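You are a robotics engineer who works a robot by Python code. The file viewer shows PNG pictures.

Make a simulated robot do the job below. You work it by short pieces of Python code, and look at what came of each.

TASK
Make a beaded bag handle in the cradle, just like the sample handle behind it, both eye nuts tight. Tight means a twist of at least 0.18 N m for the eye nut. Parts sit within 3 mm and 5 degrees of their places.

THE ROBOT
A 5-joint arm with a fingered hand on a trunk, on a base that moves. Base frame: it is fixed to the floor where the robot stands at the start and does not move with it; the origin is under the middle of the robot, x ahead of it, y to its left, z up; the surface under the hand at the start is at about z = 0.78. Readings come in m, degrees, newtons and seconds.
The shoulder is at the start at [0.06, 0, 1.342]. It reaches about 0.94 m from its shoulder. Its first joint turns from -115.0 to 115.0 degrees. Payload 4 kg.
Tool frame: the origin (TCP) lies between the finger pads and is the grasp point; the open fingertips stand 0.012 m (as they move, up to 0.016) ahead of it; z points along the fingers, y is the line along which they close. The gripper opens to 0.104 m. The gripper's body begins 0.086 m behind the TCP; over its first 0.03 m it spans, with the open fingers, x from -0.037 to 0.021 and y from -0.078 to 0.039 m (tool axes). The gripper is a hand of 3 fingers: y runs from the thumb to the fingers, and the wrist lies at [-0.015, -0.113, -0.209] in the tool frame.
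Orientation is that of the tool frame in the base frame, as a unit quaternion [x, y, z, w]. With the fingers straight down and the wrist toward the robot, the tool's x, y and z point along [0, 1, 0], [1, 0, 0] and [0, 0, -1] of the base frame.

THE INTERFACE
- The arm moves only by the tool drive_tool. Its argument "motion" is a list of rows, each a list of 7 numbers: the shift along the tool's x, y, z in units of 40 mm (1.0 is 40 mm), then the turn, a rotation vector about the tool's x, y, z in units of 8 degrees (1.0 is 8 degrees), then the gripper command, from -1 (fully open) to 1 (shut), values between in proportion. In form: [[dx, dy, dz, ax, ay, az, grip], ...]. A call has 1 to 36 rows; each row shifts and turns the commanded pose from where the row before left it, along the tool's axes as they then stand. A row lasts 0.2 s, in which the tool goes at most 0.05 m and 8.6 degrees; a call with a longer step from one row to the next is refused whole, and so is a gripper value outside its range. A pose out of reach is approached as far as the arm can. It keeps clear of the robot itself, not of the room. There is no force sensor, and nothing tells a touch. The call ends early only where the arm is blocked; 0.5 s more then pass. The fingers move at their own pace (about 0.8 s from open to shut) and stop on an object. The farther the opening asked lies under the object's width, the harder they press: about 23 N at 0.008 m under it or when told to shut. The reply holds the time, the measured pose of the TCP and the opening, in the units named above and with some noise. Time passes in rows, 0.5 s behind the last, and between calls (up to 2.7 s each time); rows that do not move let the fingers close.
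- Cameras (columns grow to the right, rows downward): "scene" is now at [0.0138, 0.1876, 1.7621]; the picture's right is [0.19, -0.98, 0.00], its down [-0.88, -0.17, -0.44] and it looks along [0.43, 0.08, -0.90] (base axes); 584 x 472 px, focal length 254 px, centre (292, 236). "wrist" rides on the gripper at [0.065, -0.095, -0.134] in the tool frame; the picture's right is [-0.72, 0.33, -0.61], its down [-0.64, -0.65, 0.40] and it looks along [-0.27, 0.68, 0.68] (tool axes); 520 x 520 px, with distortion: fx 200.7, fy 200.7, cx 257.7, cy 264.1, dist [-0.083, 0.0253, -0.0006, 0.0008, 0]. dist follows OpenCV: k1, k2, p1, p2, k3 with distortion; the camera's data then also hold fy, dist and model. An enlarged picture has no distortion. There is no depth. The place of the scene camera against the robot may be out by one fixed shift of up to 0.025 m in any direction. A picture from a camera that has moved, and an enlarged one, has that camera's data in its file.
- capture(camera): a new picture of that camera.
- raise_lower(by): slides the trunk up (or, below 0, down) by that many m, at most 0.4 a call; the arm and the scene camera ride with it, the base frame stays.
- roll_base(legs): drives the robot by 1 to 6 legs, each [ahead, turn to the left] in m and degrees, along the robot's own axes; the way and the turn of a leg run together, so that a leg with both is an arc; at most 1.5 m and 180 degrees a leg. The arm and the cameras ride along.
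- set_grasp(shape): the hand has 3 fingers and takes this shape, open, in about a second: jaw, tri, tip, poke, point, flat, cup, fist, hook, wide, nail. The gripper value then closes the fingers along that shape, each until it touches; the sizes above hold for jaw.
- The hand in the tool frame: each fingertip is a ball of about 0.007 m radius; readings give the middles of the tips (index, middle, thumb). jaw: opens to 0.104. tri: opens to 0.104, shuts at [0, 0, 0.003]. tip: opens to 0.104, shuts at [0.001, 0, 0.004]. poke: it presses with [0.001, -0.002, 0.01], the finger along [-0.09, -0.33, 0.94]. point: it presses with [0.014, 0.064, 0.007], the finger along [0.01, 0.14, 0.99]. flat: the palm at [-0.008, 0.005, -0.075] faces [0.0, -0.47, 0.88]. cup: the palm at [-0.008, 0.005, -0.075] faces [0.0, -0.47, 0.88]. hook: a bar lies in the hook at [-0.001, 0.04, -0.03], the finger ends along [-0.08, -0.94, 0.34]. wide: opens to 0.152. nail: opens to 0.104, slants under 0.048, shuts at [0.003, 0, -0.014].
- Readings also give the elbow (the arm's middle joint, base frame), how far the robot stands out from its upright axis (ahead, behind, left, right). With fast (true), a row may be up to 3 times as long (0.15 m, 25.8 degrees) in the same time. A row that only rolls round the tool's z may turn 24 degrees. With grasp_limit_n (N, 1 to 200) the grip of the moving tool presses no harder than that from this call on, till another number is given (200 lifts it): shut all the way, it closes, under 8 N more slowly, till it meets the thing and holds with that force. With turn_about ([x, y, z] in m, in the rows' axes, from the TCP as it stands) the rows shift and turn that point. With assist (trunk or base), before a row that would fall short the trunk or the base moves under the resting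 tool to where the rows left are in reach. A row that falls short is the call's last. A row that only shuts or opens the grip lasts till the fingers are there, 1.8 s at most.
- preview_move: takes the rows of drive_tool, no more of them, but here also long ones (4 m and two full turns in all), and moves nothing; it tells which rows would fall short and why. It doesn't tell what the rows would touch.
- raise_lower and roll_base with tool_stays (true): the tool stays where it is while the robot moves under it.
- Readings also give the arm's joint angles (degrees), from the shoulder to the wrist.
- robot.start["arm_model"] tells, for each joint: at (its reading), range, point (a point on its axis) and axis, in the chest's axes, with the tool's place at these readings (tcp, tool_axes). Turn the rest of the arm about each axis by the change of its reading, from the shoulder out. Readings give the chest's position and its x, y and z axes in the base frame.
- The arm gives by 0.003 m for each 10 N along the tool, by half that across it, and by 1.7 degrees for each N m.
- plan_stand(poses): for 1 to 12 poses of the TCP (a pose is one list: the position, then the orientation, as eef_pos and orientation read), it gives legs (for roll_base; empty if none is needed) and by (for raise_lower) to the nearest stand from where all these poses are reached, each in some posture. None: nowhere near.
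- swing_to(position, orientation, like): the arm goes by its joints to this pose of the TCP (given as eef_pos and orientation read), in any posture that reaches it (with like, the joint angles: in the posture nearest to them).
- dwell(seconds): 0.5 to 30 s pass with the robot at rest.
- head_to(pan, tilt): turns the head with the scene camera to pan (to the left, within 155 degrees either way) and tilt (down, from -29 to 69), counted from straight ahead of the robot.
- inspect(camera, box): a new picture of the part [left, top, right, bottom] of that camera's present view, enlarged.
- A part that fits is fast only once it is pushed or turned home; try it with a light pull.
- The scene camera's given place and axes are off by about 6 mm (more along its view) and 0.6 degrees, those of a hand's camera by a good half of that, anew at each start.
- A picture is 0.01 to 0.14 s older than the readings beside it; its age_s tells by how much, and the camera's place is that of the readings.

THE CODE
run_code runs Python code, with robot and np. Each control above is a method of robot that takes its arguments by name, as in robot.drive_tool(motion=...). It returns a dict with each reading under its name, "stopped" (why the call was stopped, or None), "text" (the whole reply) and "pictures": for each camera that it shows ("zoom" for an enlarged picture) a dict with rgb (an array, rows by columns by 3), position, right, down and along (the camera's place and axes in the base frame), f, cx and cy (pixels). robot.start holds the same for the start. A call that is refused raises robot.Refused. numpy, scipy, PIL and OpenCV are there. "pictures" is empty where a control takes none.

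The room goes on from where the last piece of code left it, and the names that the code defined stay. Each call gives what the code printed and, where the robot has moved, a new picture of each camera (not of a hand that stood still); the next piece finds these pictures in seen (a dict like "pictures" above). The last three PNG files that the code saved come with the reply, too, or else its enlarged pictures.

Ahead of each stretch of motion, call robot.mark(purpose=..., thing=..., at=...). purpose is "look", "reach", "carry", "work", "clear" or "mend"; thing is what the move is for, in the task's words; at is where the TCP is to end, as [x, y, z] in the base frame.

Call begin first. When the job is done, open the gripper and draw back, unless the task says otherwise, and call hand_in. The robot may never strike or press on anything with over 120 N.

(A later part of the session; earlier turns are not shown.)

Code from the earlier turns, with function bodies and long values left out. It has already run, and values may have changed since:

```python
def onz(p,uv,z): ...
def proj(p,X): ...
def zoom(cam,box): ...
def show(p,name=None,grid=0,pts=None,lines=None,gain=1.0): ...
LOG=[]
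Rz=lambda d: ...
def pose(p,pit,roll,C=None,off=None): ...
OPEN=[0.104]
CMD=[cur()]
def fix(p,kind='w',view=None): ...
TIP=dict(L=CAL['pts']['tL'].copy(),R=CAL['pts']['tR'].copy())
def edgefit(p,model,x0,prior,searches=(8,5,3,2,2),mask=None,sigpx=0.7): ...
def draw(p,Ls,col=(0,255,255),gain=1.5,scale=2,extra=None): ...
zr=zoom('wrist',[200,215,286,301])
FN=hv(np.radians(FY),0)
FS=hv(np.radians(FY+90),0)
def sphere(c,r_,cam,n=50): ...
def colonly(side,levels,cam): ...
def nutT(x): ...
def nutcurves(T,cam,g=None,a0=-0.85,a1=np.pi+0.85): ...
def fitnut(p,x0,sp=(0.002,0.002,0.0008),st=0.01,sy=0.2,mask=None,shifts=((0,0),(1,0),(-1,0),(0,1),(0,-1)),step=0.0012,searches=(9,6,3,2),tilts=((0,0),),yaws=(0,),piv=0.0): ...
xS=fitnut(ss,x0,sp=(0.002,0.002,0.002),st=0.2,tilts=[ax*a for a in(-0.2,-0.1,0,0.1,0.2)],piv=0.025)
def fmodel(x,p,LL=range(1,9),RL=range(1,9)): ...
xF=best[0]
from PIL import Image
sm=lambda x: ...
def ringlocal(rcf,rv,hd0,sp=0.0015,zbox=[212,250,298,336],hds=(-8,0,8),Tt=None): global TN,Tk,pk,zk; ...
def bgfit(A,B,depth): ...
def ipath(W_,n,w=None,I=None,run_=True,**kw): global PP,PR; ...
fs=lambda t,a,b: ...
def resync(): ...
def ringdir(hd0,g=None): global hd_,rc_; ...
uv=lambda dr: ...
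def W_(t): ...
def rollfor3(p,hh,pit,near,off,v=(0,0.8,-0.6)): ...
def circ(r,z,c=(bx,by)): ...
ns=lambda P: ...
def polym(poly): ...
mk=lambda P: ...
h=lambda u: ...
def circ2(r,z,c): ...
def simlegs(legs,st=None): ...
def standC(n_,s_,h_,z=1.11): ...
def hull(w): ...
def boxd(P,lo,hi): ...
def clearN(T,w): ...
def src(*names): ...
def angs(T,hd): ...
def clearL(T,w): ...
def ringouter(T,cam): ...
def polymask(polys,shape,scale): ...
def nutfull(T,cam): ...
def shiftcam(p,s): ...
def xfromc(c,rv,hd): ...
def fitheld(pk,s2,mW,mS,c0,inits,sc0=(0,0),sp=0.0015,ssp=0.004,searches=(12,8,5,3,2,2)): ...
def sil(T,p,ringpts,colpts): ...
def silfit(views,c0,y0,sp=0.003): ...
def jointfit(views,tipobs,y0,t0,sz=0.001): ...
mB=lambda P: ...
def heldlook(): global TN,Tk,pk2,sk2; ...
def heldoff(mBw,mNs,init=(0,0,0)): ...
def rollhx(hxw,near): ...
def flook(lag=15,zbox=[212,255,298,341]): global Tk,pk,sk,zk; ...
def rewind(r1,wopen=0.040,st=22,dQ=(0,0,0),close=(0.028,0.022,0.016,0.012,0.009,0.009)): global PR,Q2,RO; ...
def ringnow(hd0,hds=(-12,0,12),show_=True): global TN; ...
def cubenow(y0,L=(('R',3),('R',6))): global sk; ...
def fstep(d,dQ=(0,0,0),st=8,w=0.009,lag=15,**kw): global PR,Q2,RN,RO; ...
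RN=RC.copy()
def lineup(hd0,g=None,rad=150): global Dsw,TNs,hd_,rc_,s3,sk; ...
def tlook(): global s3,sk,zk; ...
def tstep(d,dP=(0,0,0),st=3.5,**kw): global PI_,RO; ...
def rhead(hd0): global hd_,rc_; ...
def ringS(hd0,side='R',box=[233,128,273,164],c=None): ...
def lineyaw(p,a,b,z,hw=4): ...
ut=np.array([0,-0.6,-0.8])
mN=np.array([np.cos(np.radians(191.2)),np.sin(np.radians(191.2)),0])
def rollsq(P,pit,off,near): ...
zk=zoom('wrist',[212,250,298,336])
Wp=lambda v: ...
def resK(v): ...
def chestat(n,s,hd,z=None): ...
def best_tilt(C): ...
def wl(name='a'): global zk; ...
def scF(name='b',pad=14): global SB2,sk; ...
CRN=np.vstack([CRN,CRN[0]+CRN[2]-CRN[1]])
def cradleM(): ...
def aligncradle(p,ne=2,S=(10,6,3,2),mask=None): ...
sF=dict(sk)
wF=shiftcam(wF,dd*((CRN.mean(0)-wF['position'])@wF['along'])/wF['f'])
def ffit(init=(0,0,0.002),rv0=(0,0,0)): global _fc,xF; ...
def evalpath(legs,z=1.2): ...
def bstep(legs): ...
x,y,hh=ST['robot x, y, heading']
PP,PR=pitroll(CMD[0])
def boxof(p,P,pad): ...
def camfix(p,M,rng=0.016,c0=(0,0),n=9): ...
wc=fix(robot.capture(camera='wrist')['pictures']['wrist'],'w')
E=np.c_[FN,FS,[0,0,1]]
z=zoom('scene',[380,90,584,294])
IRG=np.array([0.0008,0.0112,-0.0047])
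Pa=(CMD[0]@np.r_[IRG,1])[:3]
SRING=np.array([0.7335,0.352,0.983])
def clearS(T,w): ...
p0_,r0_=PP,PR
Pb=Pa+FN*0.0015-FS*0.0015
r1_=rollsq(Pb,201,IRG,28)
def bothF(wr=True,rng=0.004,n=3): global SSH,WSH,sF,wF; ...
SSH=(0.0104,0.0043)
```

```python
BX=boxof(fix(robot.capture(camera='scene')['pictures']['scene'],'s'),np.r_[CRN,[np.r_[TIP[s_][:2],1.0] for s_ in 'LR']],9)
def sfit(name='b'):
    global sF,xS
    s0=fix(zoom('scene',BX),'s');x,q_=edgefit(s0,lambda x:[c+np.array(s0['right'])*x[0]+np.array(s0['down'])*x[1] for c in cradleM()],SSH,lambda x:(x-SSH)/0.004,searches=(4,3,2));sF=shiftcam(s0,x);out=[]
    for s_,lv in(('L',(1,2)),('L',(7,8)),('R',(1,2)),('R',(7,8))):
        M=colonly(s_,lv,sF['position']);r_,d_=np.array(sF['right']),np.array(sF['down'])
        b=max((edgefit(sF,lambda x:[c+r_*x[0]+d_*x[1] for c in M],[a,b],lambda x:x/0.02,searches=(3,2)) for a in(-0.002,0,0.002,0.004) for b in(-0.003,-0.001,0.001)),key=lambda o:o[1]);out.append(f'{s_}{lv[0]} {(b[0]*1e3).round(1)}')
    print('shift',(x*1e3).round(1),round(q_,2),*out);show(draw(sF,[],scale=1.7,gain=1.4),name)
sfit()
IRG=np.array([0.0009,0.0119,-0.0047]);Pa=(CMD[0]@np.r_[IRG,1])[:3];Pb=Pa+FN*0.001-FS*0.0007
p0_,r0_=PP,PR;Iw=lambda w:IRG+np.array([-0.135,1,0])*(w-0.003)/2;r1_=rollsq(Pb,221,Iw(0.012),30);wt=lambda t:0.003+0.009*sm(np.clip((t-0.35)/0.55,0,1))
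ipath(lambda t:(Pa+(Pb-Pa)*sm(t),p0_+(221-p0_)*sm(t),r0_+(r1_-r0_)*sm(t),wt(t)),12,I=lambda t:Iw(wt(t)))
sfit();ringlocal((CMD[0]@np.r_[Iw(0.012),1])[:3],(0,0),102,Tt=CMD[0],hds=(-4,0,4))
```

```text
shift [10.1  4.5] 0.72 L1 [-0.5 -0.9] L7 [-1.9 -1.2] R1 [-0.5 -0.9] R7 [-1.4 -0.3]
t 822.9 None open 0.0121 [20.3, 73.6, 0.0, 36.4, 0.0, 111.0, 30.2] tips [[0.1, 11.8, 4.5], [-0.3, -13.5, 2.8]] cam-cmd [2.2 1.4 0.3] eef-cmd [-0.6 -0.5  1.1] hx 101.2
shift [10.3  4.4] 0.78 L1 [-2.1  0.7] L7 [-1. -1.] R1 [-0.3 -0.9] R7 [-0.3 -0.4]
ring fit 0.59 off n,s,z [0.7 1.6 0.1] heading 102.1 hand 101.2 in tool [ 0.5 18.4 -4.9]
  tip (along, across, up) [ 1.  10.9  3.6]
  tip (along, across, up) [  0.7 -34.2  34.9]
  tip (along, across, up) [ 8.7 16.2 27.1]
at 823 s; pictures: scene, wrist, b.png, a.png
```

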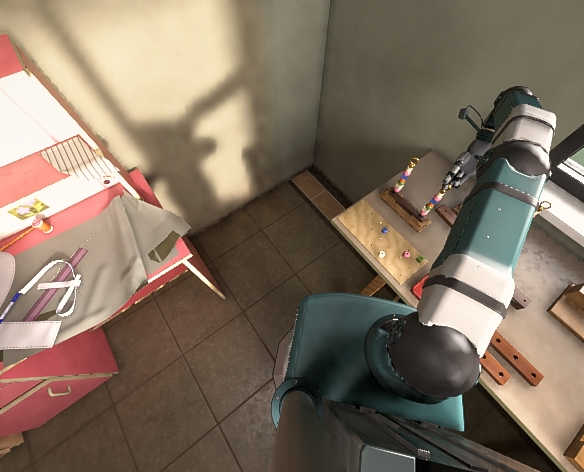

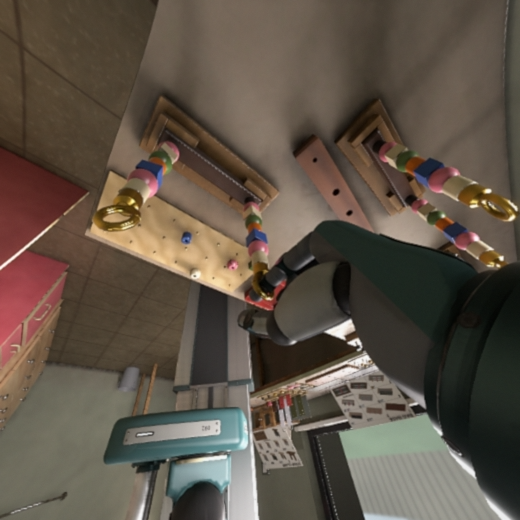

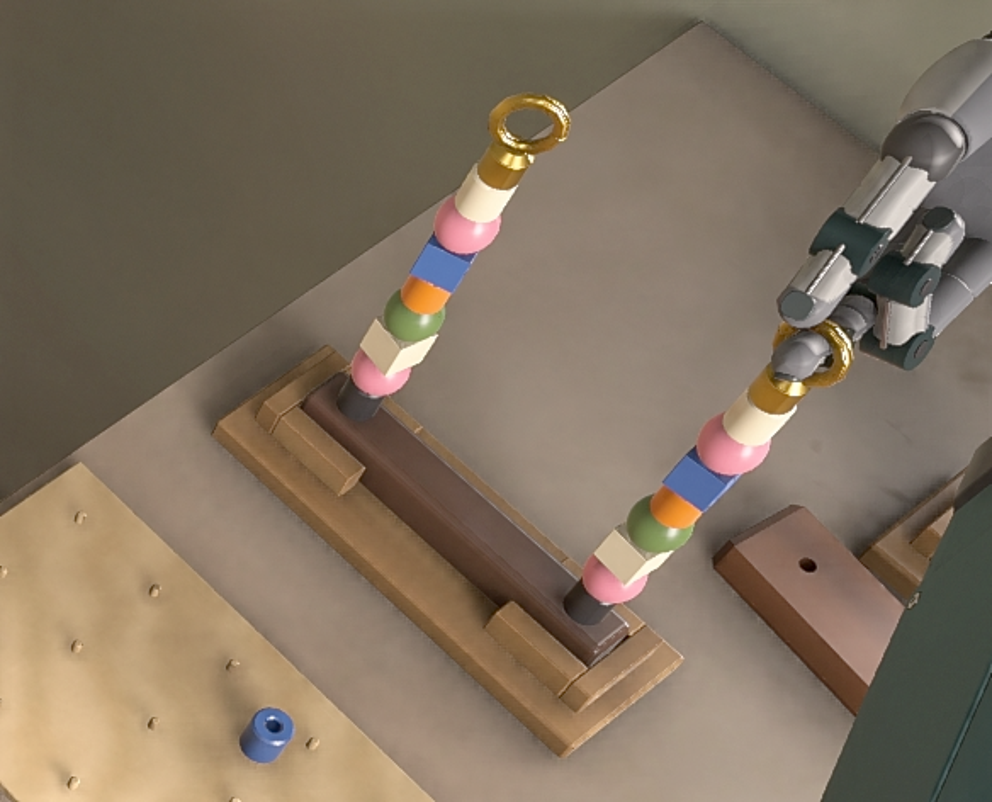

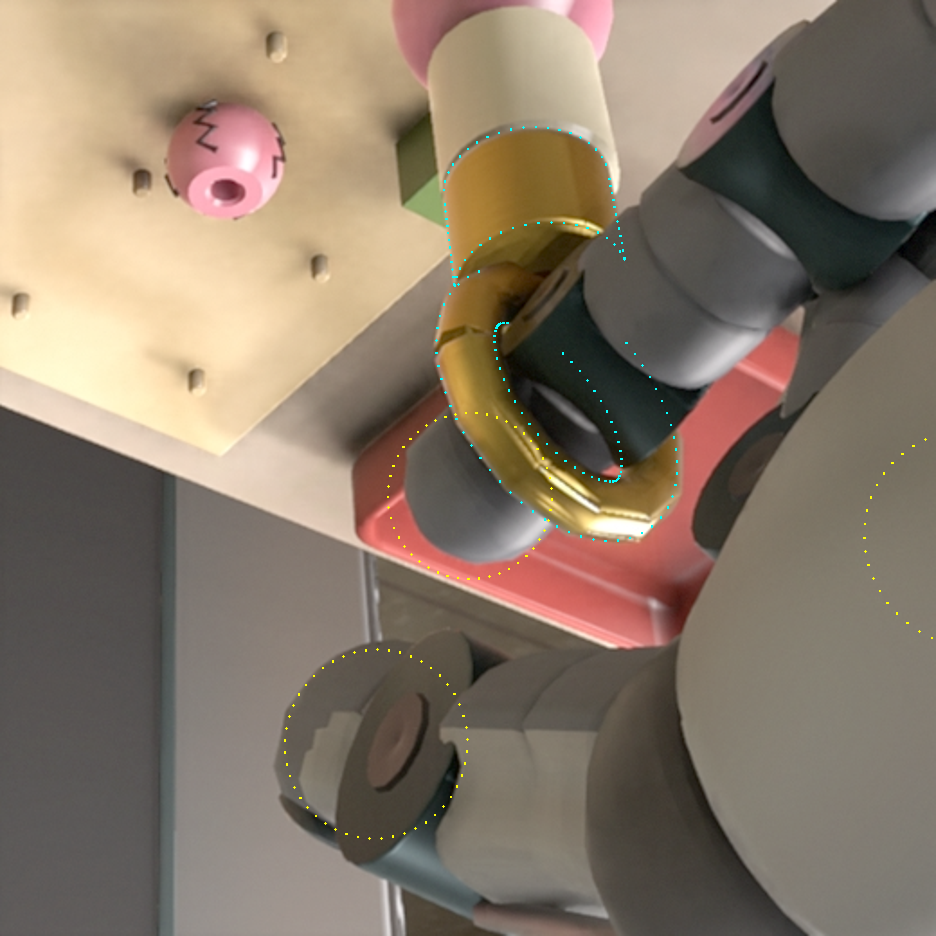

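```python
IB=np.array([0.0005,0.0130,0.0044])
def slide(dn,ds=0,dz=0,n=5,look=True,back=0.009):
    Pa=(CMD[0]@np.r_[IB,1])[:3];d=(FN*dn+FS*ds+np.array([0,0,dz]))*1e-3;p_,r_,w_=PP,PR,OPEN[0]
    ipath(lambda t:(Pa+d*sm(t),p_,r_,w_),n,I=IB);print('ball n,s,z',(((CMD[0]@np.r_[IB,1])[:3]-RN)@E*1e3).round(1))
    if look:
        sfit();best=None
        ringlocal((CMD[0]@np.r_[IB,1])[:3]+FN*back-[0,0,0.001],(0,0),102,Tt=CMD[0],hds=(0,),sp=0.003)
print('ball n,s,z',(((CMD[0]@np.r_[IB,1])[:3]-RN)@E*1e3).round(1))
slide(5,0,0,back=0.008)
```

```text
ball n,s,z [-9.7  2.9  2.6]
t 824.2 None open 0.0102 [20.5, 75.2, 0.0, 33.2, 0.0, 112.6, 30.1] tips [[0.1, 11.8, 4.5], [-0.3, -13.5, 2.8]] cam-cmd [0.9 0.2 0.2] eef-cmd [-0.8 -0.6  0.1] hx 101.0
ball n,s,z [-4.7  2.9  2.6]
shift [10.3  4.3] 0.78 L1 [ 0.5 -1.9] L7 [ 0.9 -3. ] R1 [ 0.4 -1.6] R7 [ 1.6 -2.4]
ring fit 0.52 off n,s,z [8.2 5.6 6.1] heading 99.5 hand 101.0 in tool [ 2.5 12.2 -9. ]
  tip (along, across, up) [-3.7 13.  -2.3]
  tip (along, across, up) [ -1.9 -32.2  28.8]
  tip (along, across, up) [ 3.9 18.6 21.2]
at 824 s; pictures: scene, wrist, b.png, a.png
```

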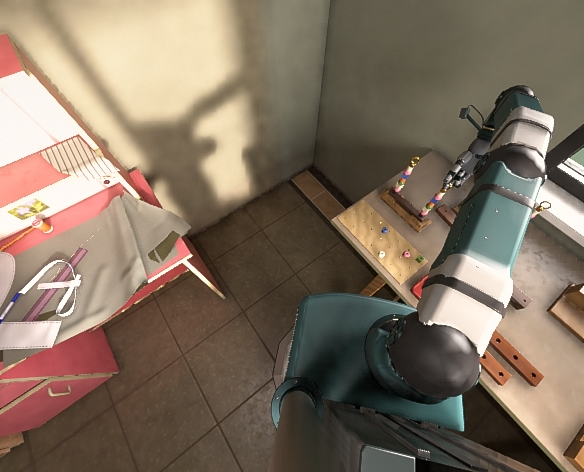

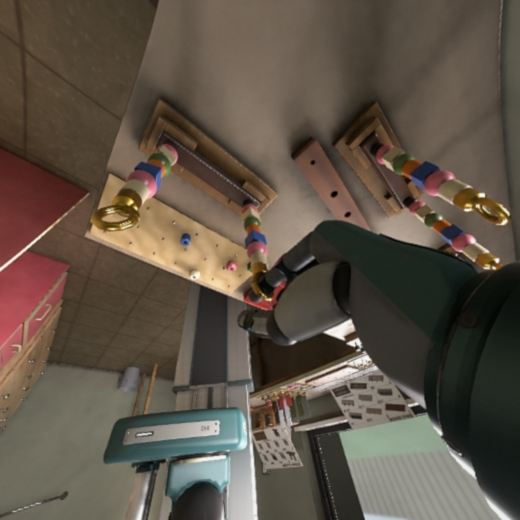

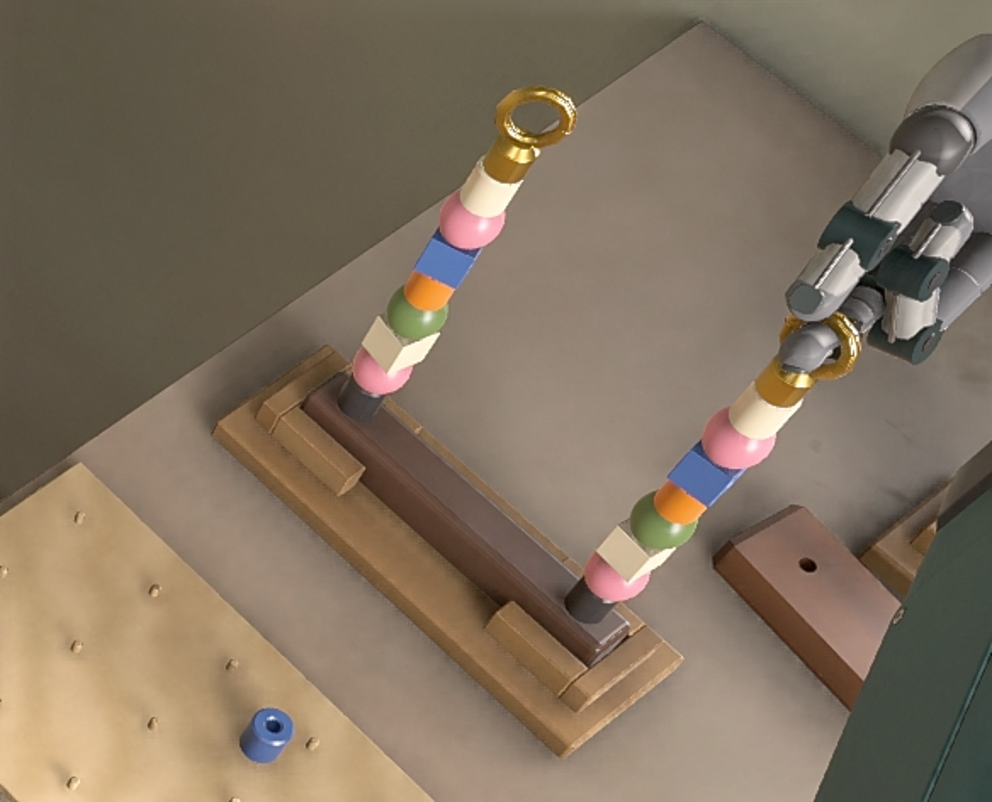

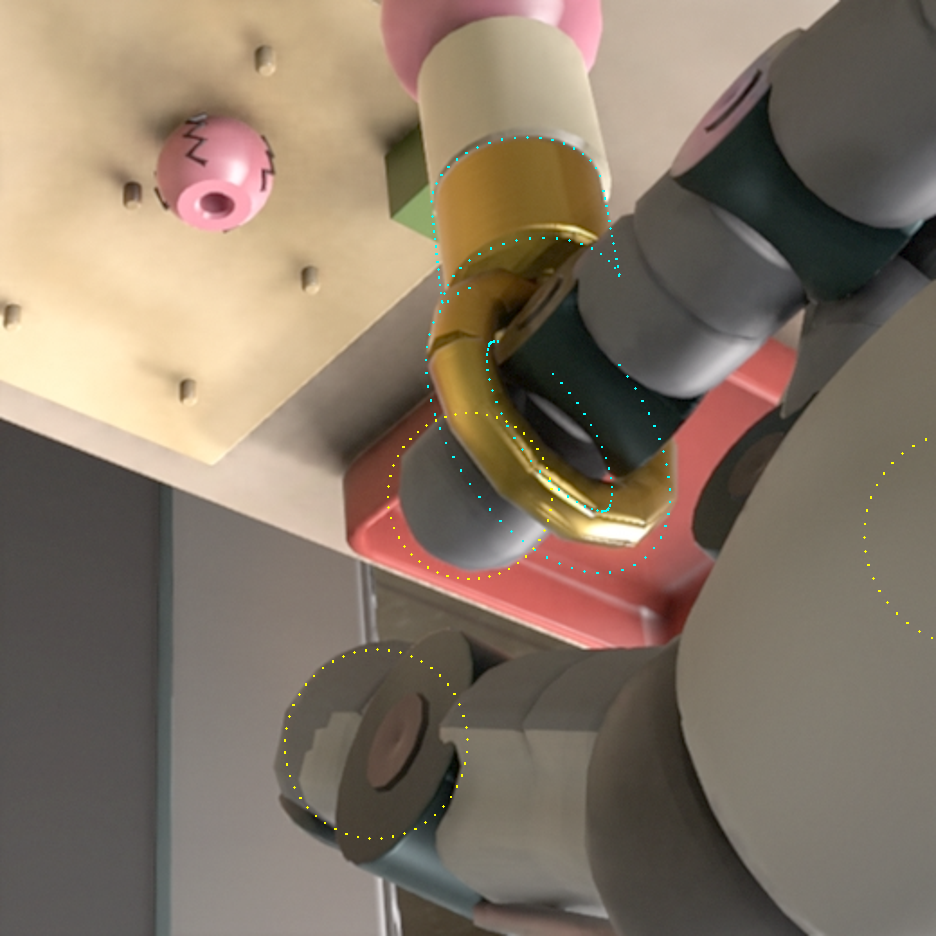

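```python
def wl(name='a',box=[212,240,308,336]):
    global zk
    zk=zoom('wrist',box);show(np.array(Image.fromarray(zk['rgb']).resize((860,860),Image.LANCZOS)),name,gain=1.5)
slide(0,0,1.5,n=3,look=False);sfit();wl()
```

```text
t 824.9 None open 0.0129 [20.5, 75.1, 0.0, 33.0, 0.0, 112.8, 30.1] tips [[0.1, 11.8, 4.5], [-0.3, -13.5, 2.8]] cam-cmd [1.4 1.4 0.7] eef-cmd [-1.4  0.3  1.5] hx 101.0
ball n,s,z [-4.7  2.9  4.1]
shift [10.5  4.3] 0.82 L1 [-2.   1.9] L7 [ 1.3 -3.5] R1 [ 1.3 -1.6] R7 [ 2.4 -3.5]
at 825 s; pictures: scene, wrist, b.png, a.png
```

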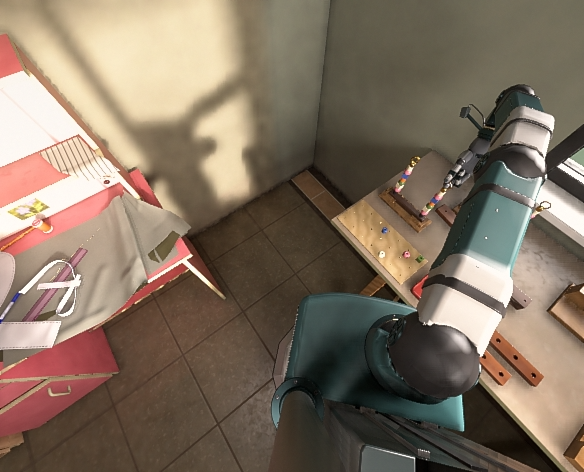

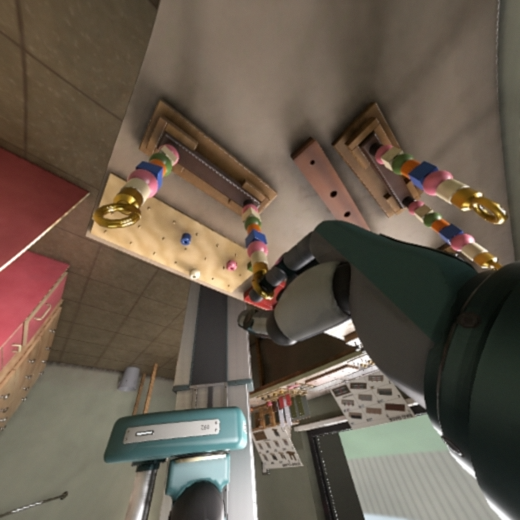

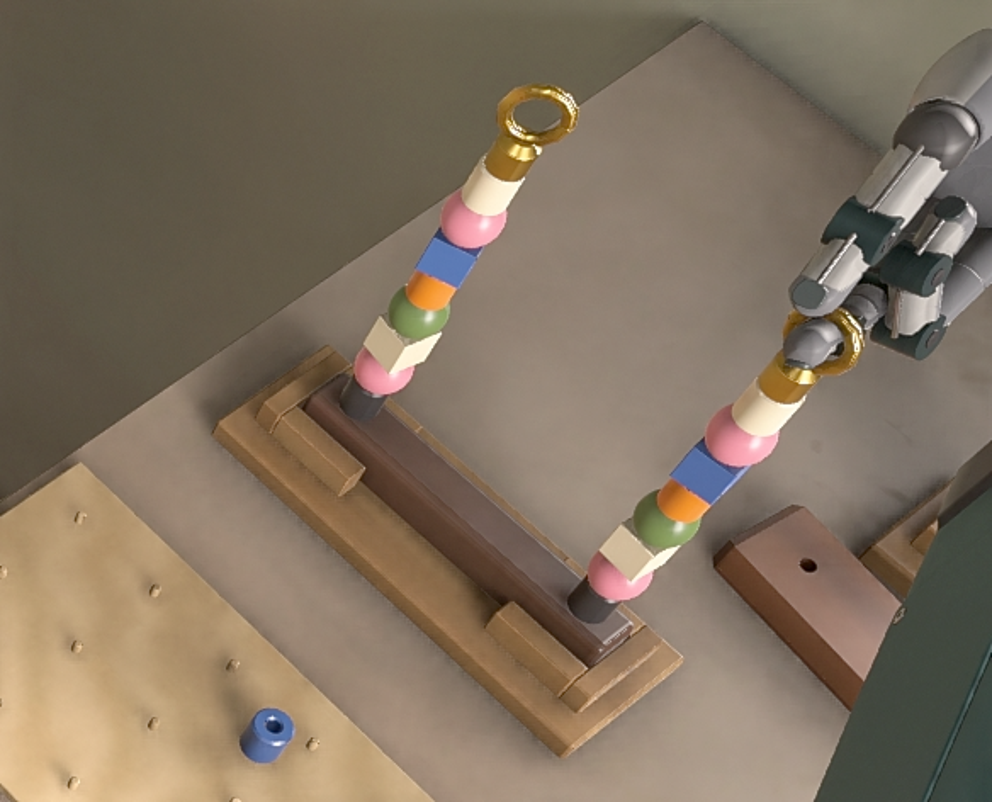

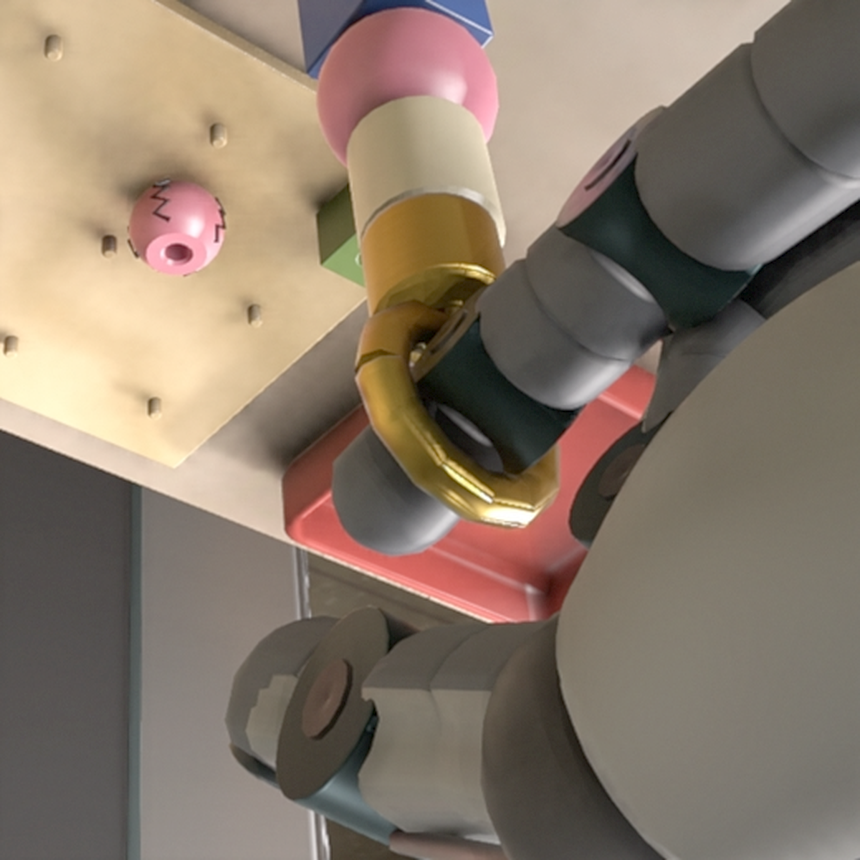

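```python
slide(0,0,-2.7,n=6,look=False);sfit();wl()
for v in(FN,FS,np.array([0,0,1.])):
    P=np.r_[TIP['R'][:2],0.94];u=proj(sF,np.array([P,P+v*1e-3,P+np.array(sF['right'])*1e-3]));print(((u[1]-u[0])/np.linalg.norm(u[2]-u[0])).round(2))
```

```text
t 826.2 None open 0.0117 [20.5, 75.5, 0.0, 32.7, 0.0, 112.8, 30.2] tips [[0.8, 11.9, 4.4], [-0.3, -13.5, 2.8]] cam-cmd [2.4 0.4 0. ] eef-cmd [-0.4 -0.6  1.7] hx 101.0
ball n,s,z [-4.7  2.9  1.4]
shift [10.4  4.3] 0.74 L1 [ 0.2 -1.7] L7 [ 1.1 -3. ] R1 [ 0.3 -1.5] R7 [ 1.8 -2.5]
[ 0.64 -0.5 ]
[-0.8  -0.66]
[ 0.52 -0.58]
at 826 s; pictures: scene, wrist, b.png, a.png
```

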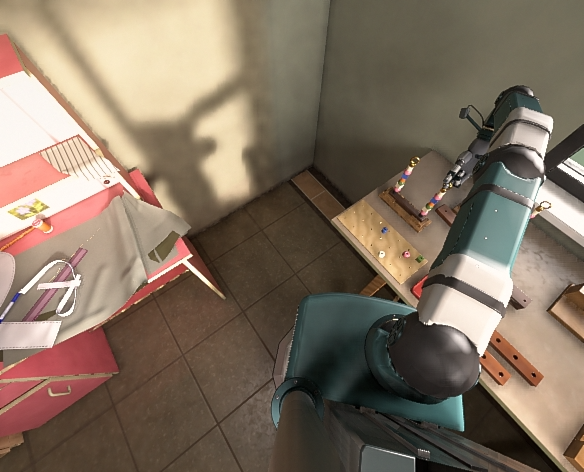

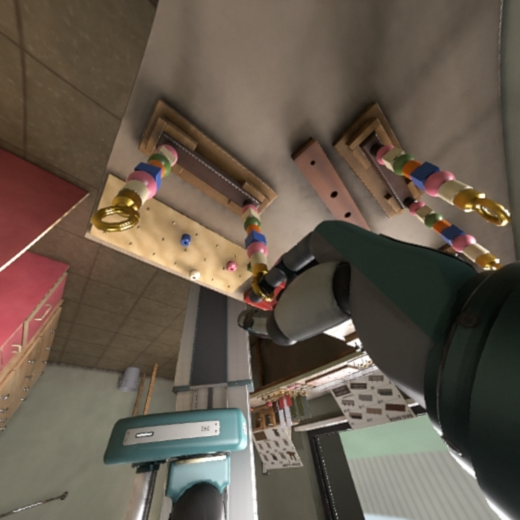

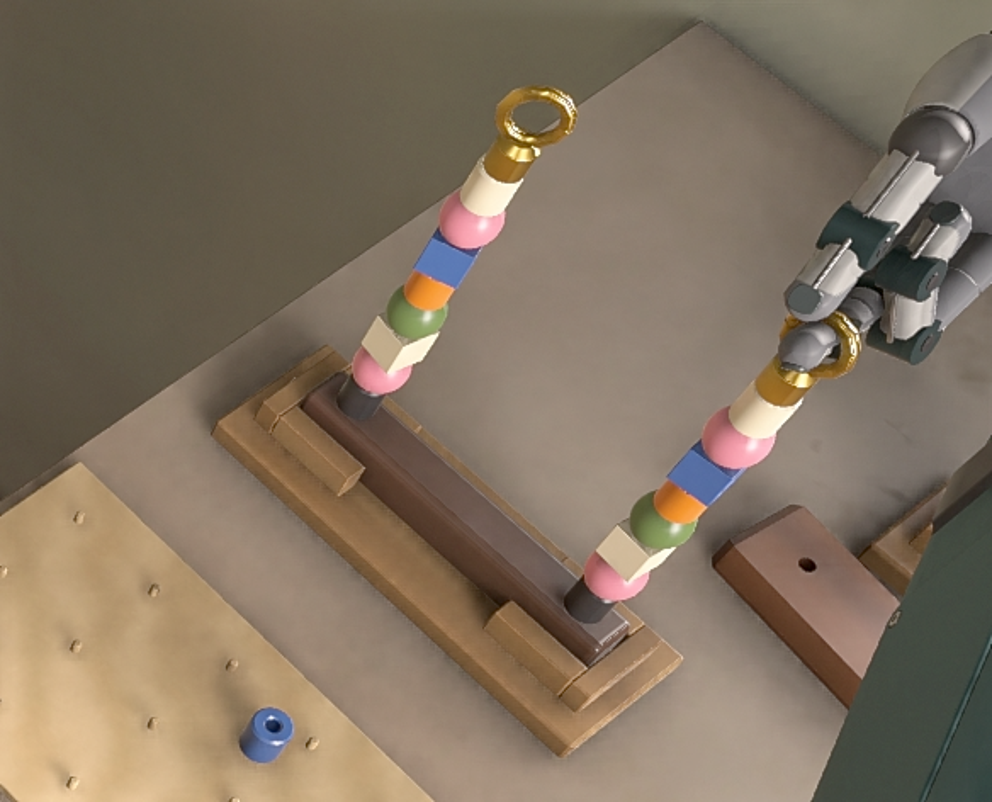

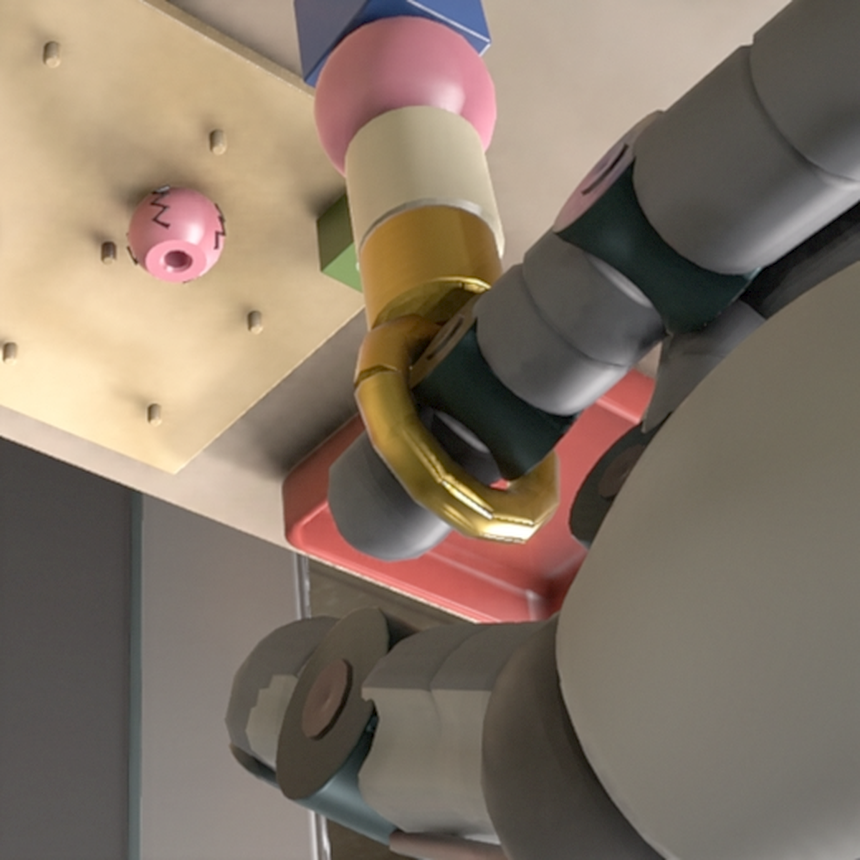

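```python
sc=fix(robot.capture(camera='scene')['pictures']['scene'],'s');scs=shiftcam(sc,SSH);u=proj(scs,np.array([RN+FN*0.004]))[0];print(u,sc['position'])
BR=[int(u[0]-14),int(u[1]-13),int(u[0]+14),int(u[1]+13)];zr=shiftcam(fix(zoom('scene',BR),'s'),SSH);print(zr['rgb'].shape)
x=fitnut(zr,np.r_[RN+FN*0.004-[0,0,0.0255],0,0.02,np.radians(102)],sp=(0.003,0.003,0.001),searches=(24,16,10,6),step=0.001)
rc=(nutT(x)@[0,0,0.0255,1])[:3];print((rc-RN)@E*1e3)
show(draw(zr,[],scale=1.7,gain=1.3),'a');show(draw(zr,nutcurves(nutT(x),zr['position']),extra=[sphere(rc-Rz(12)@[0.010,0,0]+[0,0,0.001],0.0062,zr['position'])],scale=1.7,gain=1.3),'b')
```

```text
446.78716441039836 [-0.0472  0.1379  1.598 ]
Traceback (most recent call last):
  File "code433", line 2, in <module>
    BR=[int(u[0]-14),int(u[1]-13),int(u[0]+14),int(u[1]+13)];zr=shiftcam(fix(zoom('scene',BR),'s'),SSH);print(zr['rgb'].shape)
            ~^^^
IndexError: invalid index to scalar variable.
at 826 s; pictures: none, as the robot has not moved
```

```python
u=proj(scs,RN+FN*0.004);print(u)
BR=[int(u[0]-14),int(u[1]-13),int(u[0]+14),int(u[1]+13)];zr=shiftcam(fix(zoom('scene',BR),'s'),SSH);print(zr['rgb'].shape,zr['f'])
x=fitnut(zr,np.r_[RN+FN*0.004-[0,0,0.0255],0,0.02,np.radians(102)],sp=(0.003,0.003,0.001),searches=(16,10,6,4),step=0.001)
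rc=(nutT(x)@[0,0,0.0255,1])[:3];print((rc-RN)@E*1e3)
show(draw(zr,[],scale=1.7,gain=1.3),'a');show(draw(zr,nutcurves(nutT(x),zr['position']),extra=[sphere(rc-Rz(12)@[0.010,0,0]+[0,0,0.001],0.0062,zr['position'])],scale=1.7,gain=1.3),'b')
```

```text
[446.7872 186.8154]
(472, 584, 3) 4071.5
nut fit 0.51 foot [0.5512 0.3926 0.9581] moved [1.8 1.8 0.4] tilt [0.4 0.9] heading 100.8
[6.5528 1.0801 0.4117]
at 826 s; pictures: a.png, b.png
```

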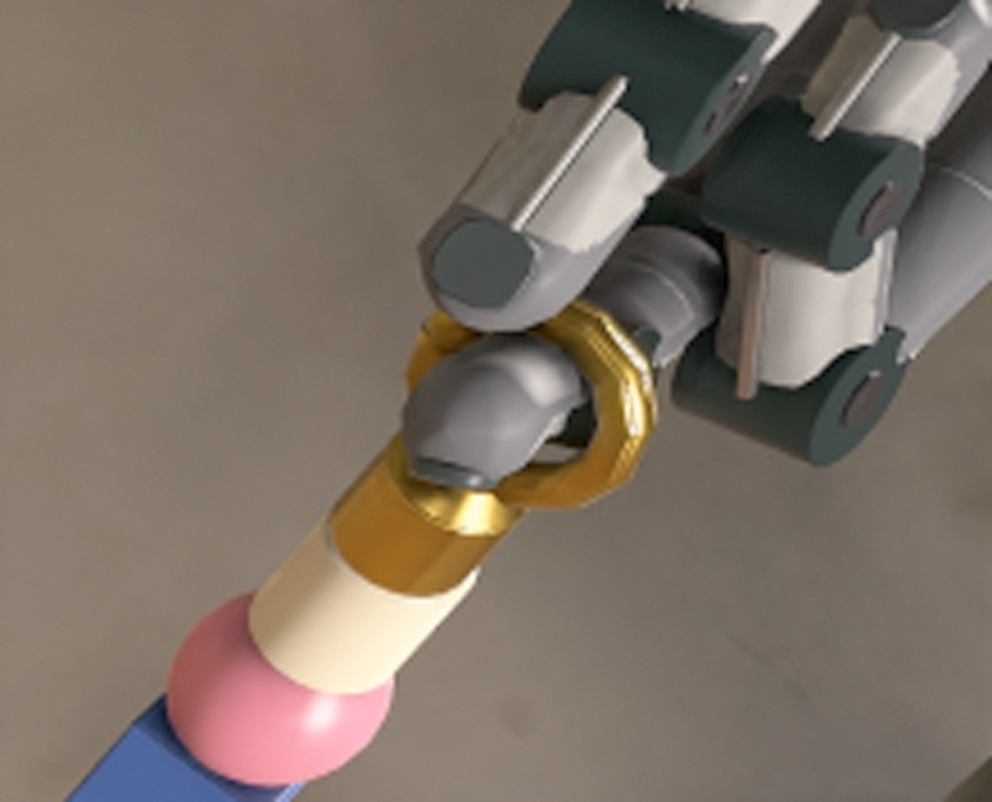

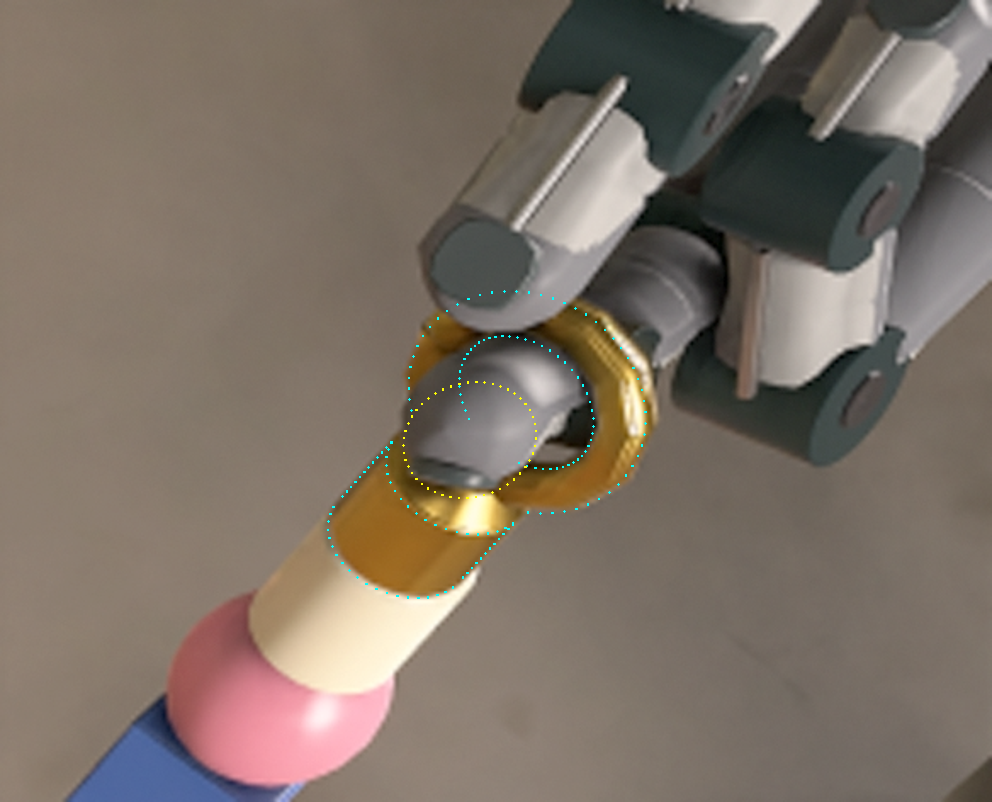

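```python
slide(0,-1.0,1.9,n=10,look=False);sfit();wl()
```

```text
t 828.3 None open 0.0119 [20.6, 75.2, 0.0, 33.0, 0.0, 112.7, 30.0] tips [[-0.3, 13.8, 4.2], [-0.3, -13.5, 2.8]] cam-cmd [0.7 1.9 0.2] eef-cmd [0.1 1.  0.2] hx 100.9
ball n,s,z [-4.7  1.9  3.3]
shift [10.3  4.4] 0.77 L1 [-1.8  1.5] L7 [ 2.  -2.5] R1 [ 0.9 -1.1] R7 [ 2.6 -2. ]
at 828 s; pictures: scene, wrist, b.png, a.png
```

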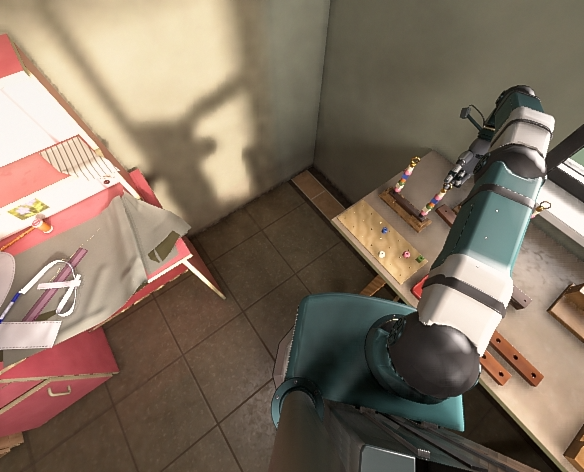

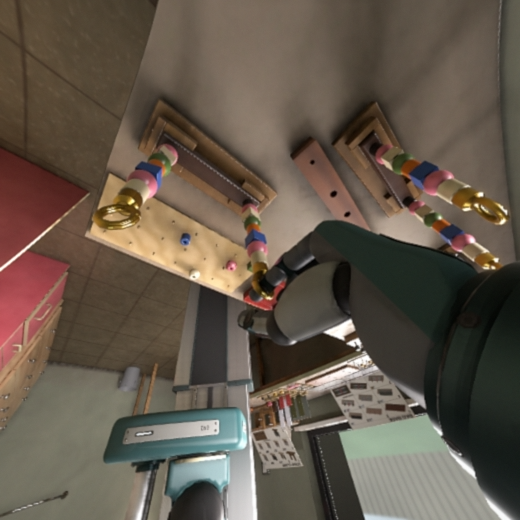

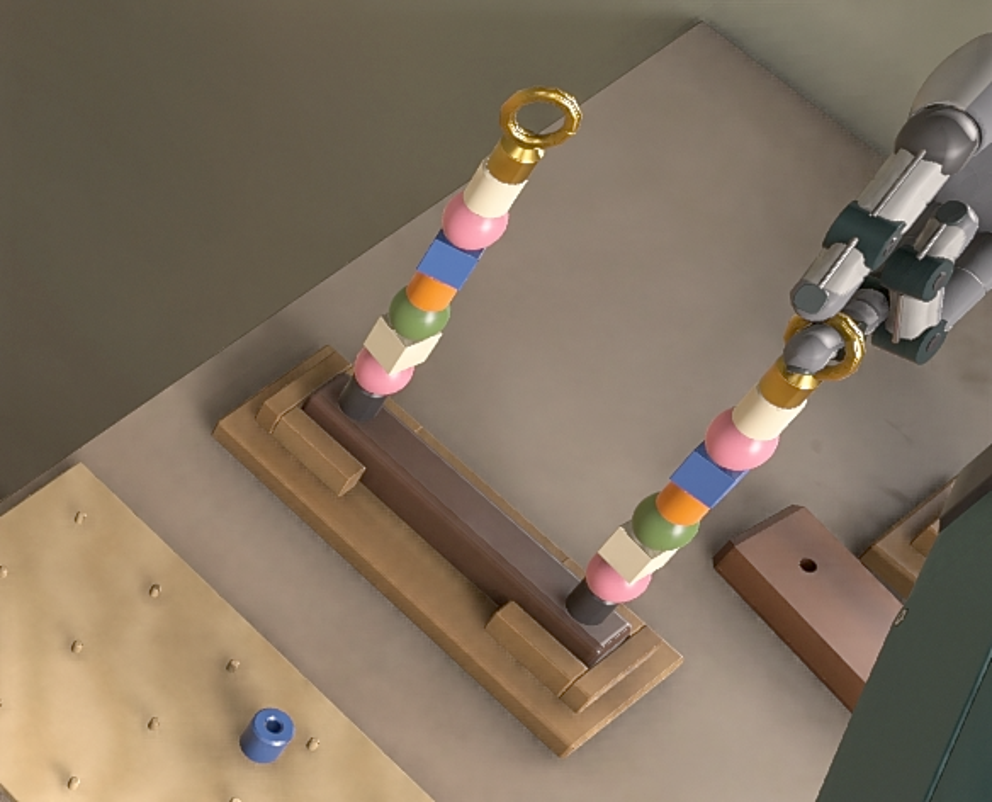

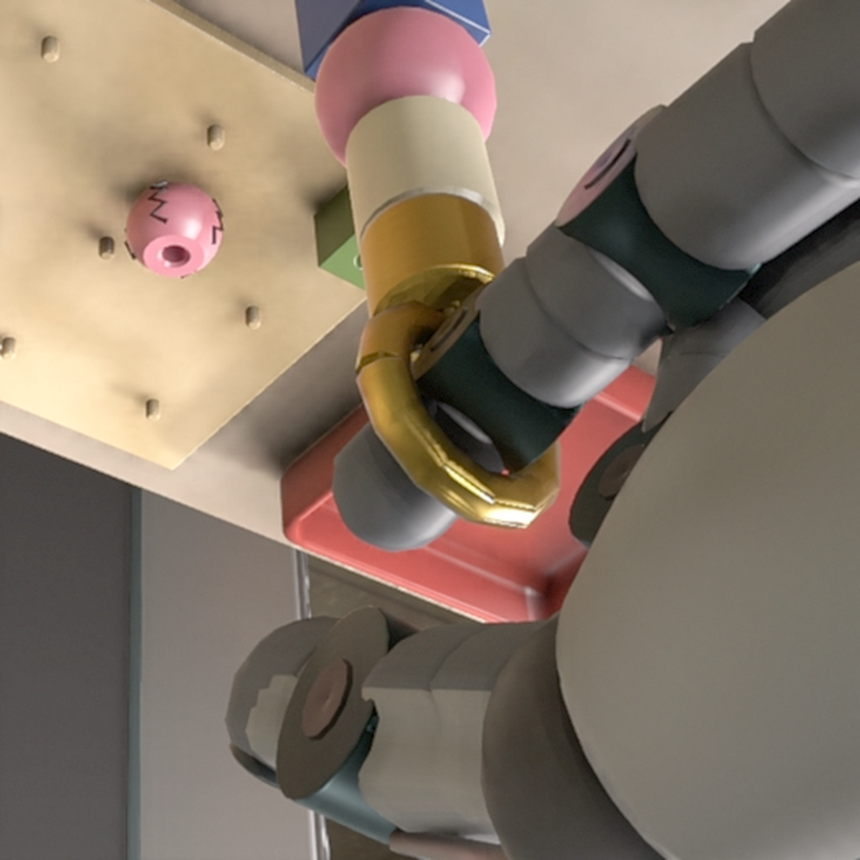

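```python
import types
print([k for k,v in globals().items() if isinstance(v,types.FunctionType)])
print(len(LOG))
for i,r in enumerate(LOG):
    q=r.get('joint angles')
    if q and (q[1]+q[3]+q[5])>186 and r.get('shape')=='tip': print(i,r['t'],round(q[1]+q[3]+q[5],1),q[6],r['eef_pos'],r['opening'],(np.array(r['fingertips'][0])*1e3).round(1))
```

```text
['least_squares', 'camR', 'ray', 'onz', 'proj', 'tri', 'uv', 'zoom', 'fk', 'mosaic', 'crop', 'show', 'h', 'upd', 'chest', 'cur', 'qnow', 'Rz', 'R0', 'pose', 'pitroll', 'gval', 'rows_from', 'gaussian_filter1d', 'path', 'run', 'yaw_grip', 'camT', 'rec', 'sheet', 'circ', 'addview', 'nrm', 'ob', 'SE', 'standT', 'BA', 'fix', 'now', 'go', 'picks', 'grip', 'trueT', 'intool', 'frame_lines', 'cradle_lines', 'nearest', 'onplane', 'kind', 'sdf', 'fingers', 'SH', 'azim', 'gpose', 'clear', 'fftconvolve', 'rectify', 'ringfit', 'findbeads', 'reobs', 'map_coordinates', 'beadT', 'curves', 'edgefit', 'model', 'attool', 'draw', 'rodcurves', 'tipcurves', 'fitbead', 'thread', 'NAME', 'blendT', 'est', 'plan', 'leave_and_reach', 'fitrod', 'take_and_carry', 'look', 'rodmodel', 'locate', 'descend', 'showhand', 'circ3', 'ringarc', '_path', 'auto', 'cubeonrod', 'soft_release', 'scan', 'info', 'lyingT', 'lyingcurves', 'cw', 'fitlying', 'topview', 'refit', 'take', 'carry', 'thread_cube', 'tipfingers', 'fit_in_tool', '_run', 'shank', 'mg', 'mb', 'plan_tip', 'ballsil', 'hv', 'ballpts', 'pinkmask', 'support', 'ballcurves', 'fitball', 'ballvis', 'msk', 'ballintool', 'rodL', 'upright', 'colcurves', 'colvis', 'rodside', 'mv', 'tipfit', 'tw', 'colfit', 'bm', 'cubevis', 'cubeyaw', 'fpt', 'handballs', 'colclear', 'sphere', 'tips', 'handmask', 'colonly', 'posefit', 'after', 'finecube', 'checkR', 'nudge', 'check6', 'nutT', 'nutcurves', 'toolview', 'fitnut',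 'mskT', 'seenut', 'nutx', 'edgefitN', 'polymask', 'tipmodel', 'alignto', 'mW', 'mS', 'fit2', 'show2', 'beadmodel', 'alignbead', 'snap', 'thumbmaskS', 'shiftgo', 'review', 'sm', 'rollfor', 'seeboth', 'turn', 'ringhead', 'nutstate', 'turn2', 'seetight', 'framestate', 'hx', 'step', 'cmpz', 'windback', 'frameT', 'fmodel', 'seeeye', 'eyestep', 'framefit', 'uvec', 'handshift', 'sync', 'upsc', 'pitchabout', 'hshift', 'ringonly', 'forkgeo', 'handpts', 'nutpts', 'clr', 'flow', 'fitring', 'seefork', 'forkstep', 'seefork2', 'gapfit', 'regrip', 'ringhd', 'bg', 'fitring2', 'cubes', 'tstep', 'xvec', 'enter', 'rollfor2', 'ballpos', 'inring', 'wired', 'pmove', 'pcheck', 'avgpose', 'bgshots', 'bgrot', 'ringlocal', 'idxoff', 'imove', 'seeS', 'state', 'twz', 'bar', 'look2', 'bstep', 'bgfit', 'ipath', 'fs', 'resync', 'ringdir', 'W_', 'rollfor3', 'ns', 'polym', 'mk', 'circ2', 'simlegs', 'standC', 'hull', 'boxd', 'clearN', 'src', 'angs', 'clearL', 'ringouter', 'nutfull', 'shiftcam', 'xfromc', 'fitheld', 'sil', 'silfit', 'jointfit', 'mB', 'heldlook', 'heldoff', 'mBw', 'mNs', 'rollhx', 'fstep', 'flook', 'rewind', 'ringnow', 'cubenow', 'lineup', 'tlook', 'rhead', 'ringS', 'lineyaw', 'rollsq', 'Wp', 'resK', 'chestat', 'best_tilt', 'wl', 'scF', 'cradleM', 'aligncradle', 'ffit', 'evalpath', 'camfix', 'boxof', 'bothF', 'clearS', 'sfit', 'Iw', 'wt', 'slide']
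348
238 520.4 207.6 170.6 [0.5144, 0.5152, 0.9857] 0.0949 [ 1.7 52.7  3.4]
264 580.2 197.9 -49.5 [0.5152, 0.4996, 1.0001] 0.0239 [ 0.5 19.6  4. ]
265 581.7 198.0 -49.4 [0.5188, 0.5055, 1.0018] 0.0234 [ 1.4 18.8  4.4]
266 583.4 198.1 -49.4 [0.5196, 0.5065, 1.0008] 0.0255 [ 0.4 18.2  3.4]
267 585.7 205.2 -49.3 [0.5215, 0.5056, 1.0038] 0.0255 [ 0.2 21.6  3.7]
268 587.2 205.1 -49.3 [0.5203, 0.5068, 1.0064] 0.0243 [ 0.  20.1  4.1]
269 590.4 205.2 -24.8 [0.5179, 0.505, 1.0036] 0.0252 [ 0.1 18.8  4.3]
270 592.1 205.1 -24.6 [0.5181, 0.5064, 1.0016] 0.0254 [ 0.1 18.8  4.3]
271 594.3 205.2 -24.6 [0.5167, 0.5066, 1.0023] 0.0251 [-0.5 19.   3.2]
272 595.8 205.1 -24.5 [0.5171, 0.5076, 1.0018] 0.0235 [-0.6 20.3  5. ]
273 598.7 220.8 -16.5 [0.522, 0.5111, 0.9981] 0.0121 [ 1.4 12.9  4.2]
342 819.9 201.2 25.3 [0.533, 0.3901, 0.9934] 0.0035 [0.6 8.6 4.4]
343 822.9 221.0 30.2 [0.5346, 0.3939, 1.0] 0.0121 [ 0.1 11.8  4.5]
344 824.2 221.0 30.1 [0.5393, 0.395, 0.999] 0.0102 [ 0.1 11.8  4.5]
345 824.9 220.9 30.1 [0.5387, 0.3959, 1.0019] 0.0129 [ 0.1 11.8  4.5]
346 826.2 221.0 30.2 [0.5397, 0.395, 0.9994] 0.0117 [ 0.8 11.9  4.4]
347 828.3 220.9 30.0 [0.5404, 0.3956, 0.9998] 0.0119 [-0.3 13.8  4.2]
at 828 s; pictures: none, as the robot has not moved
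```

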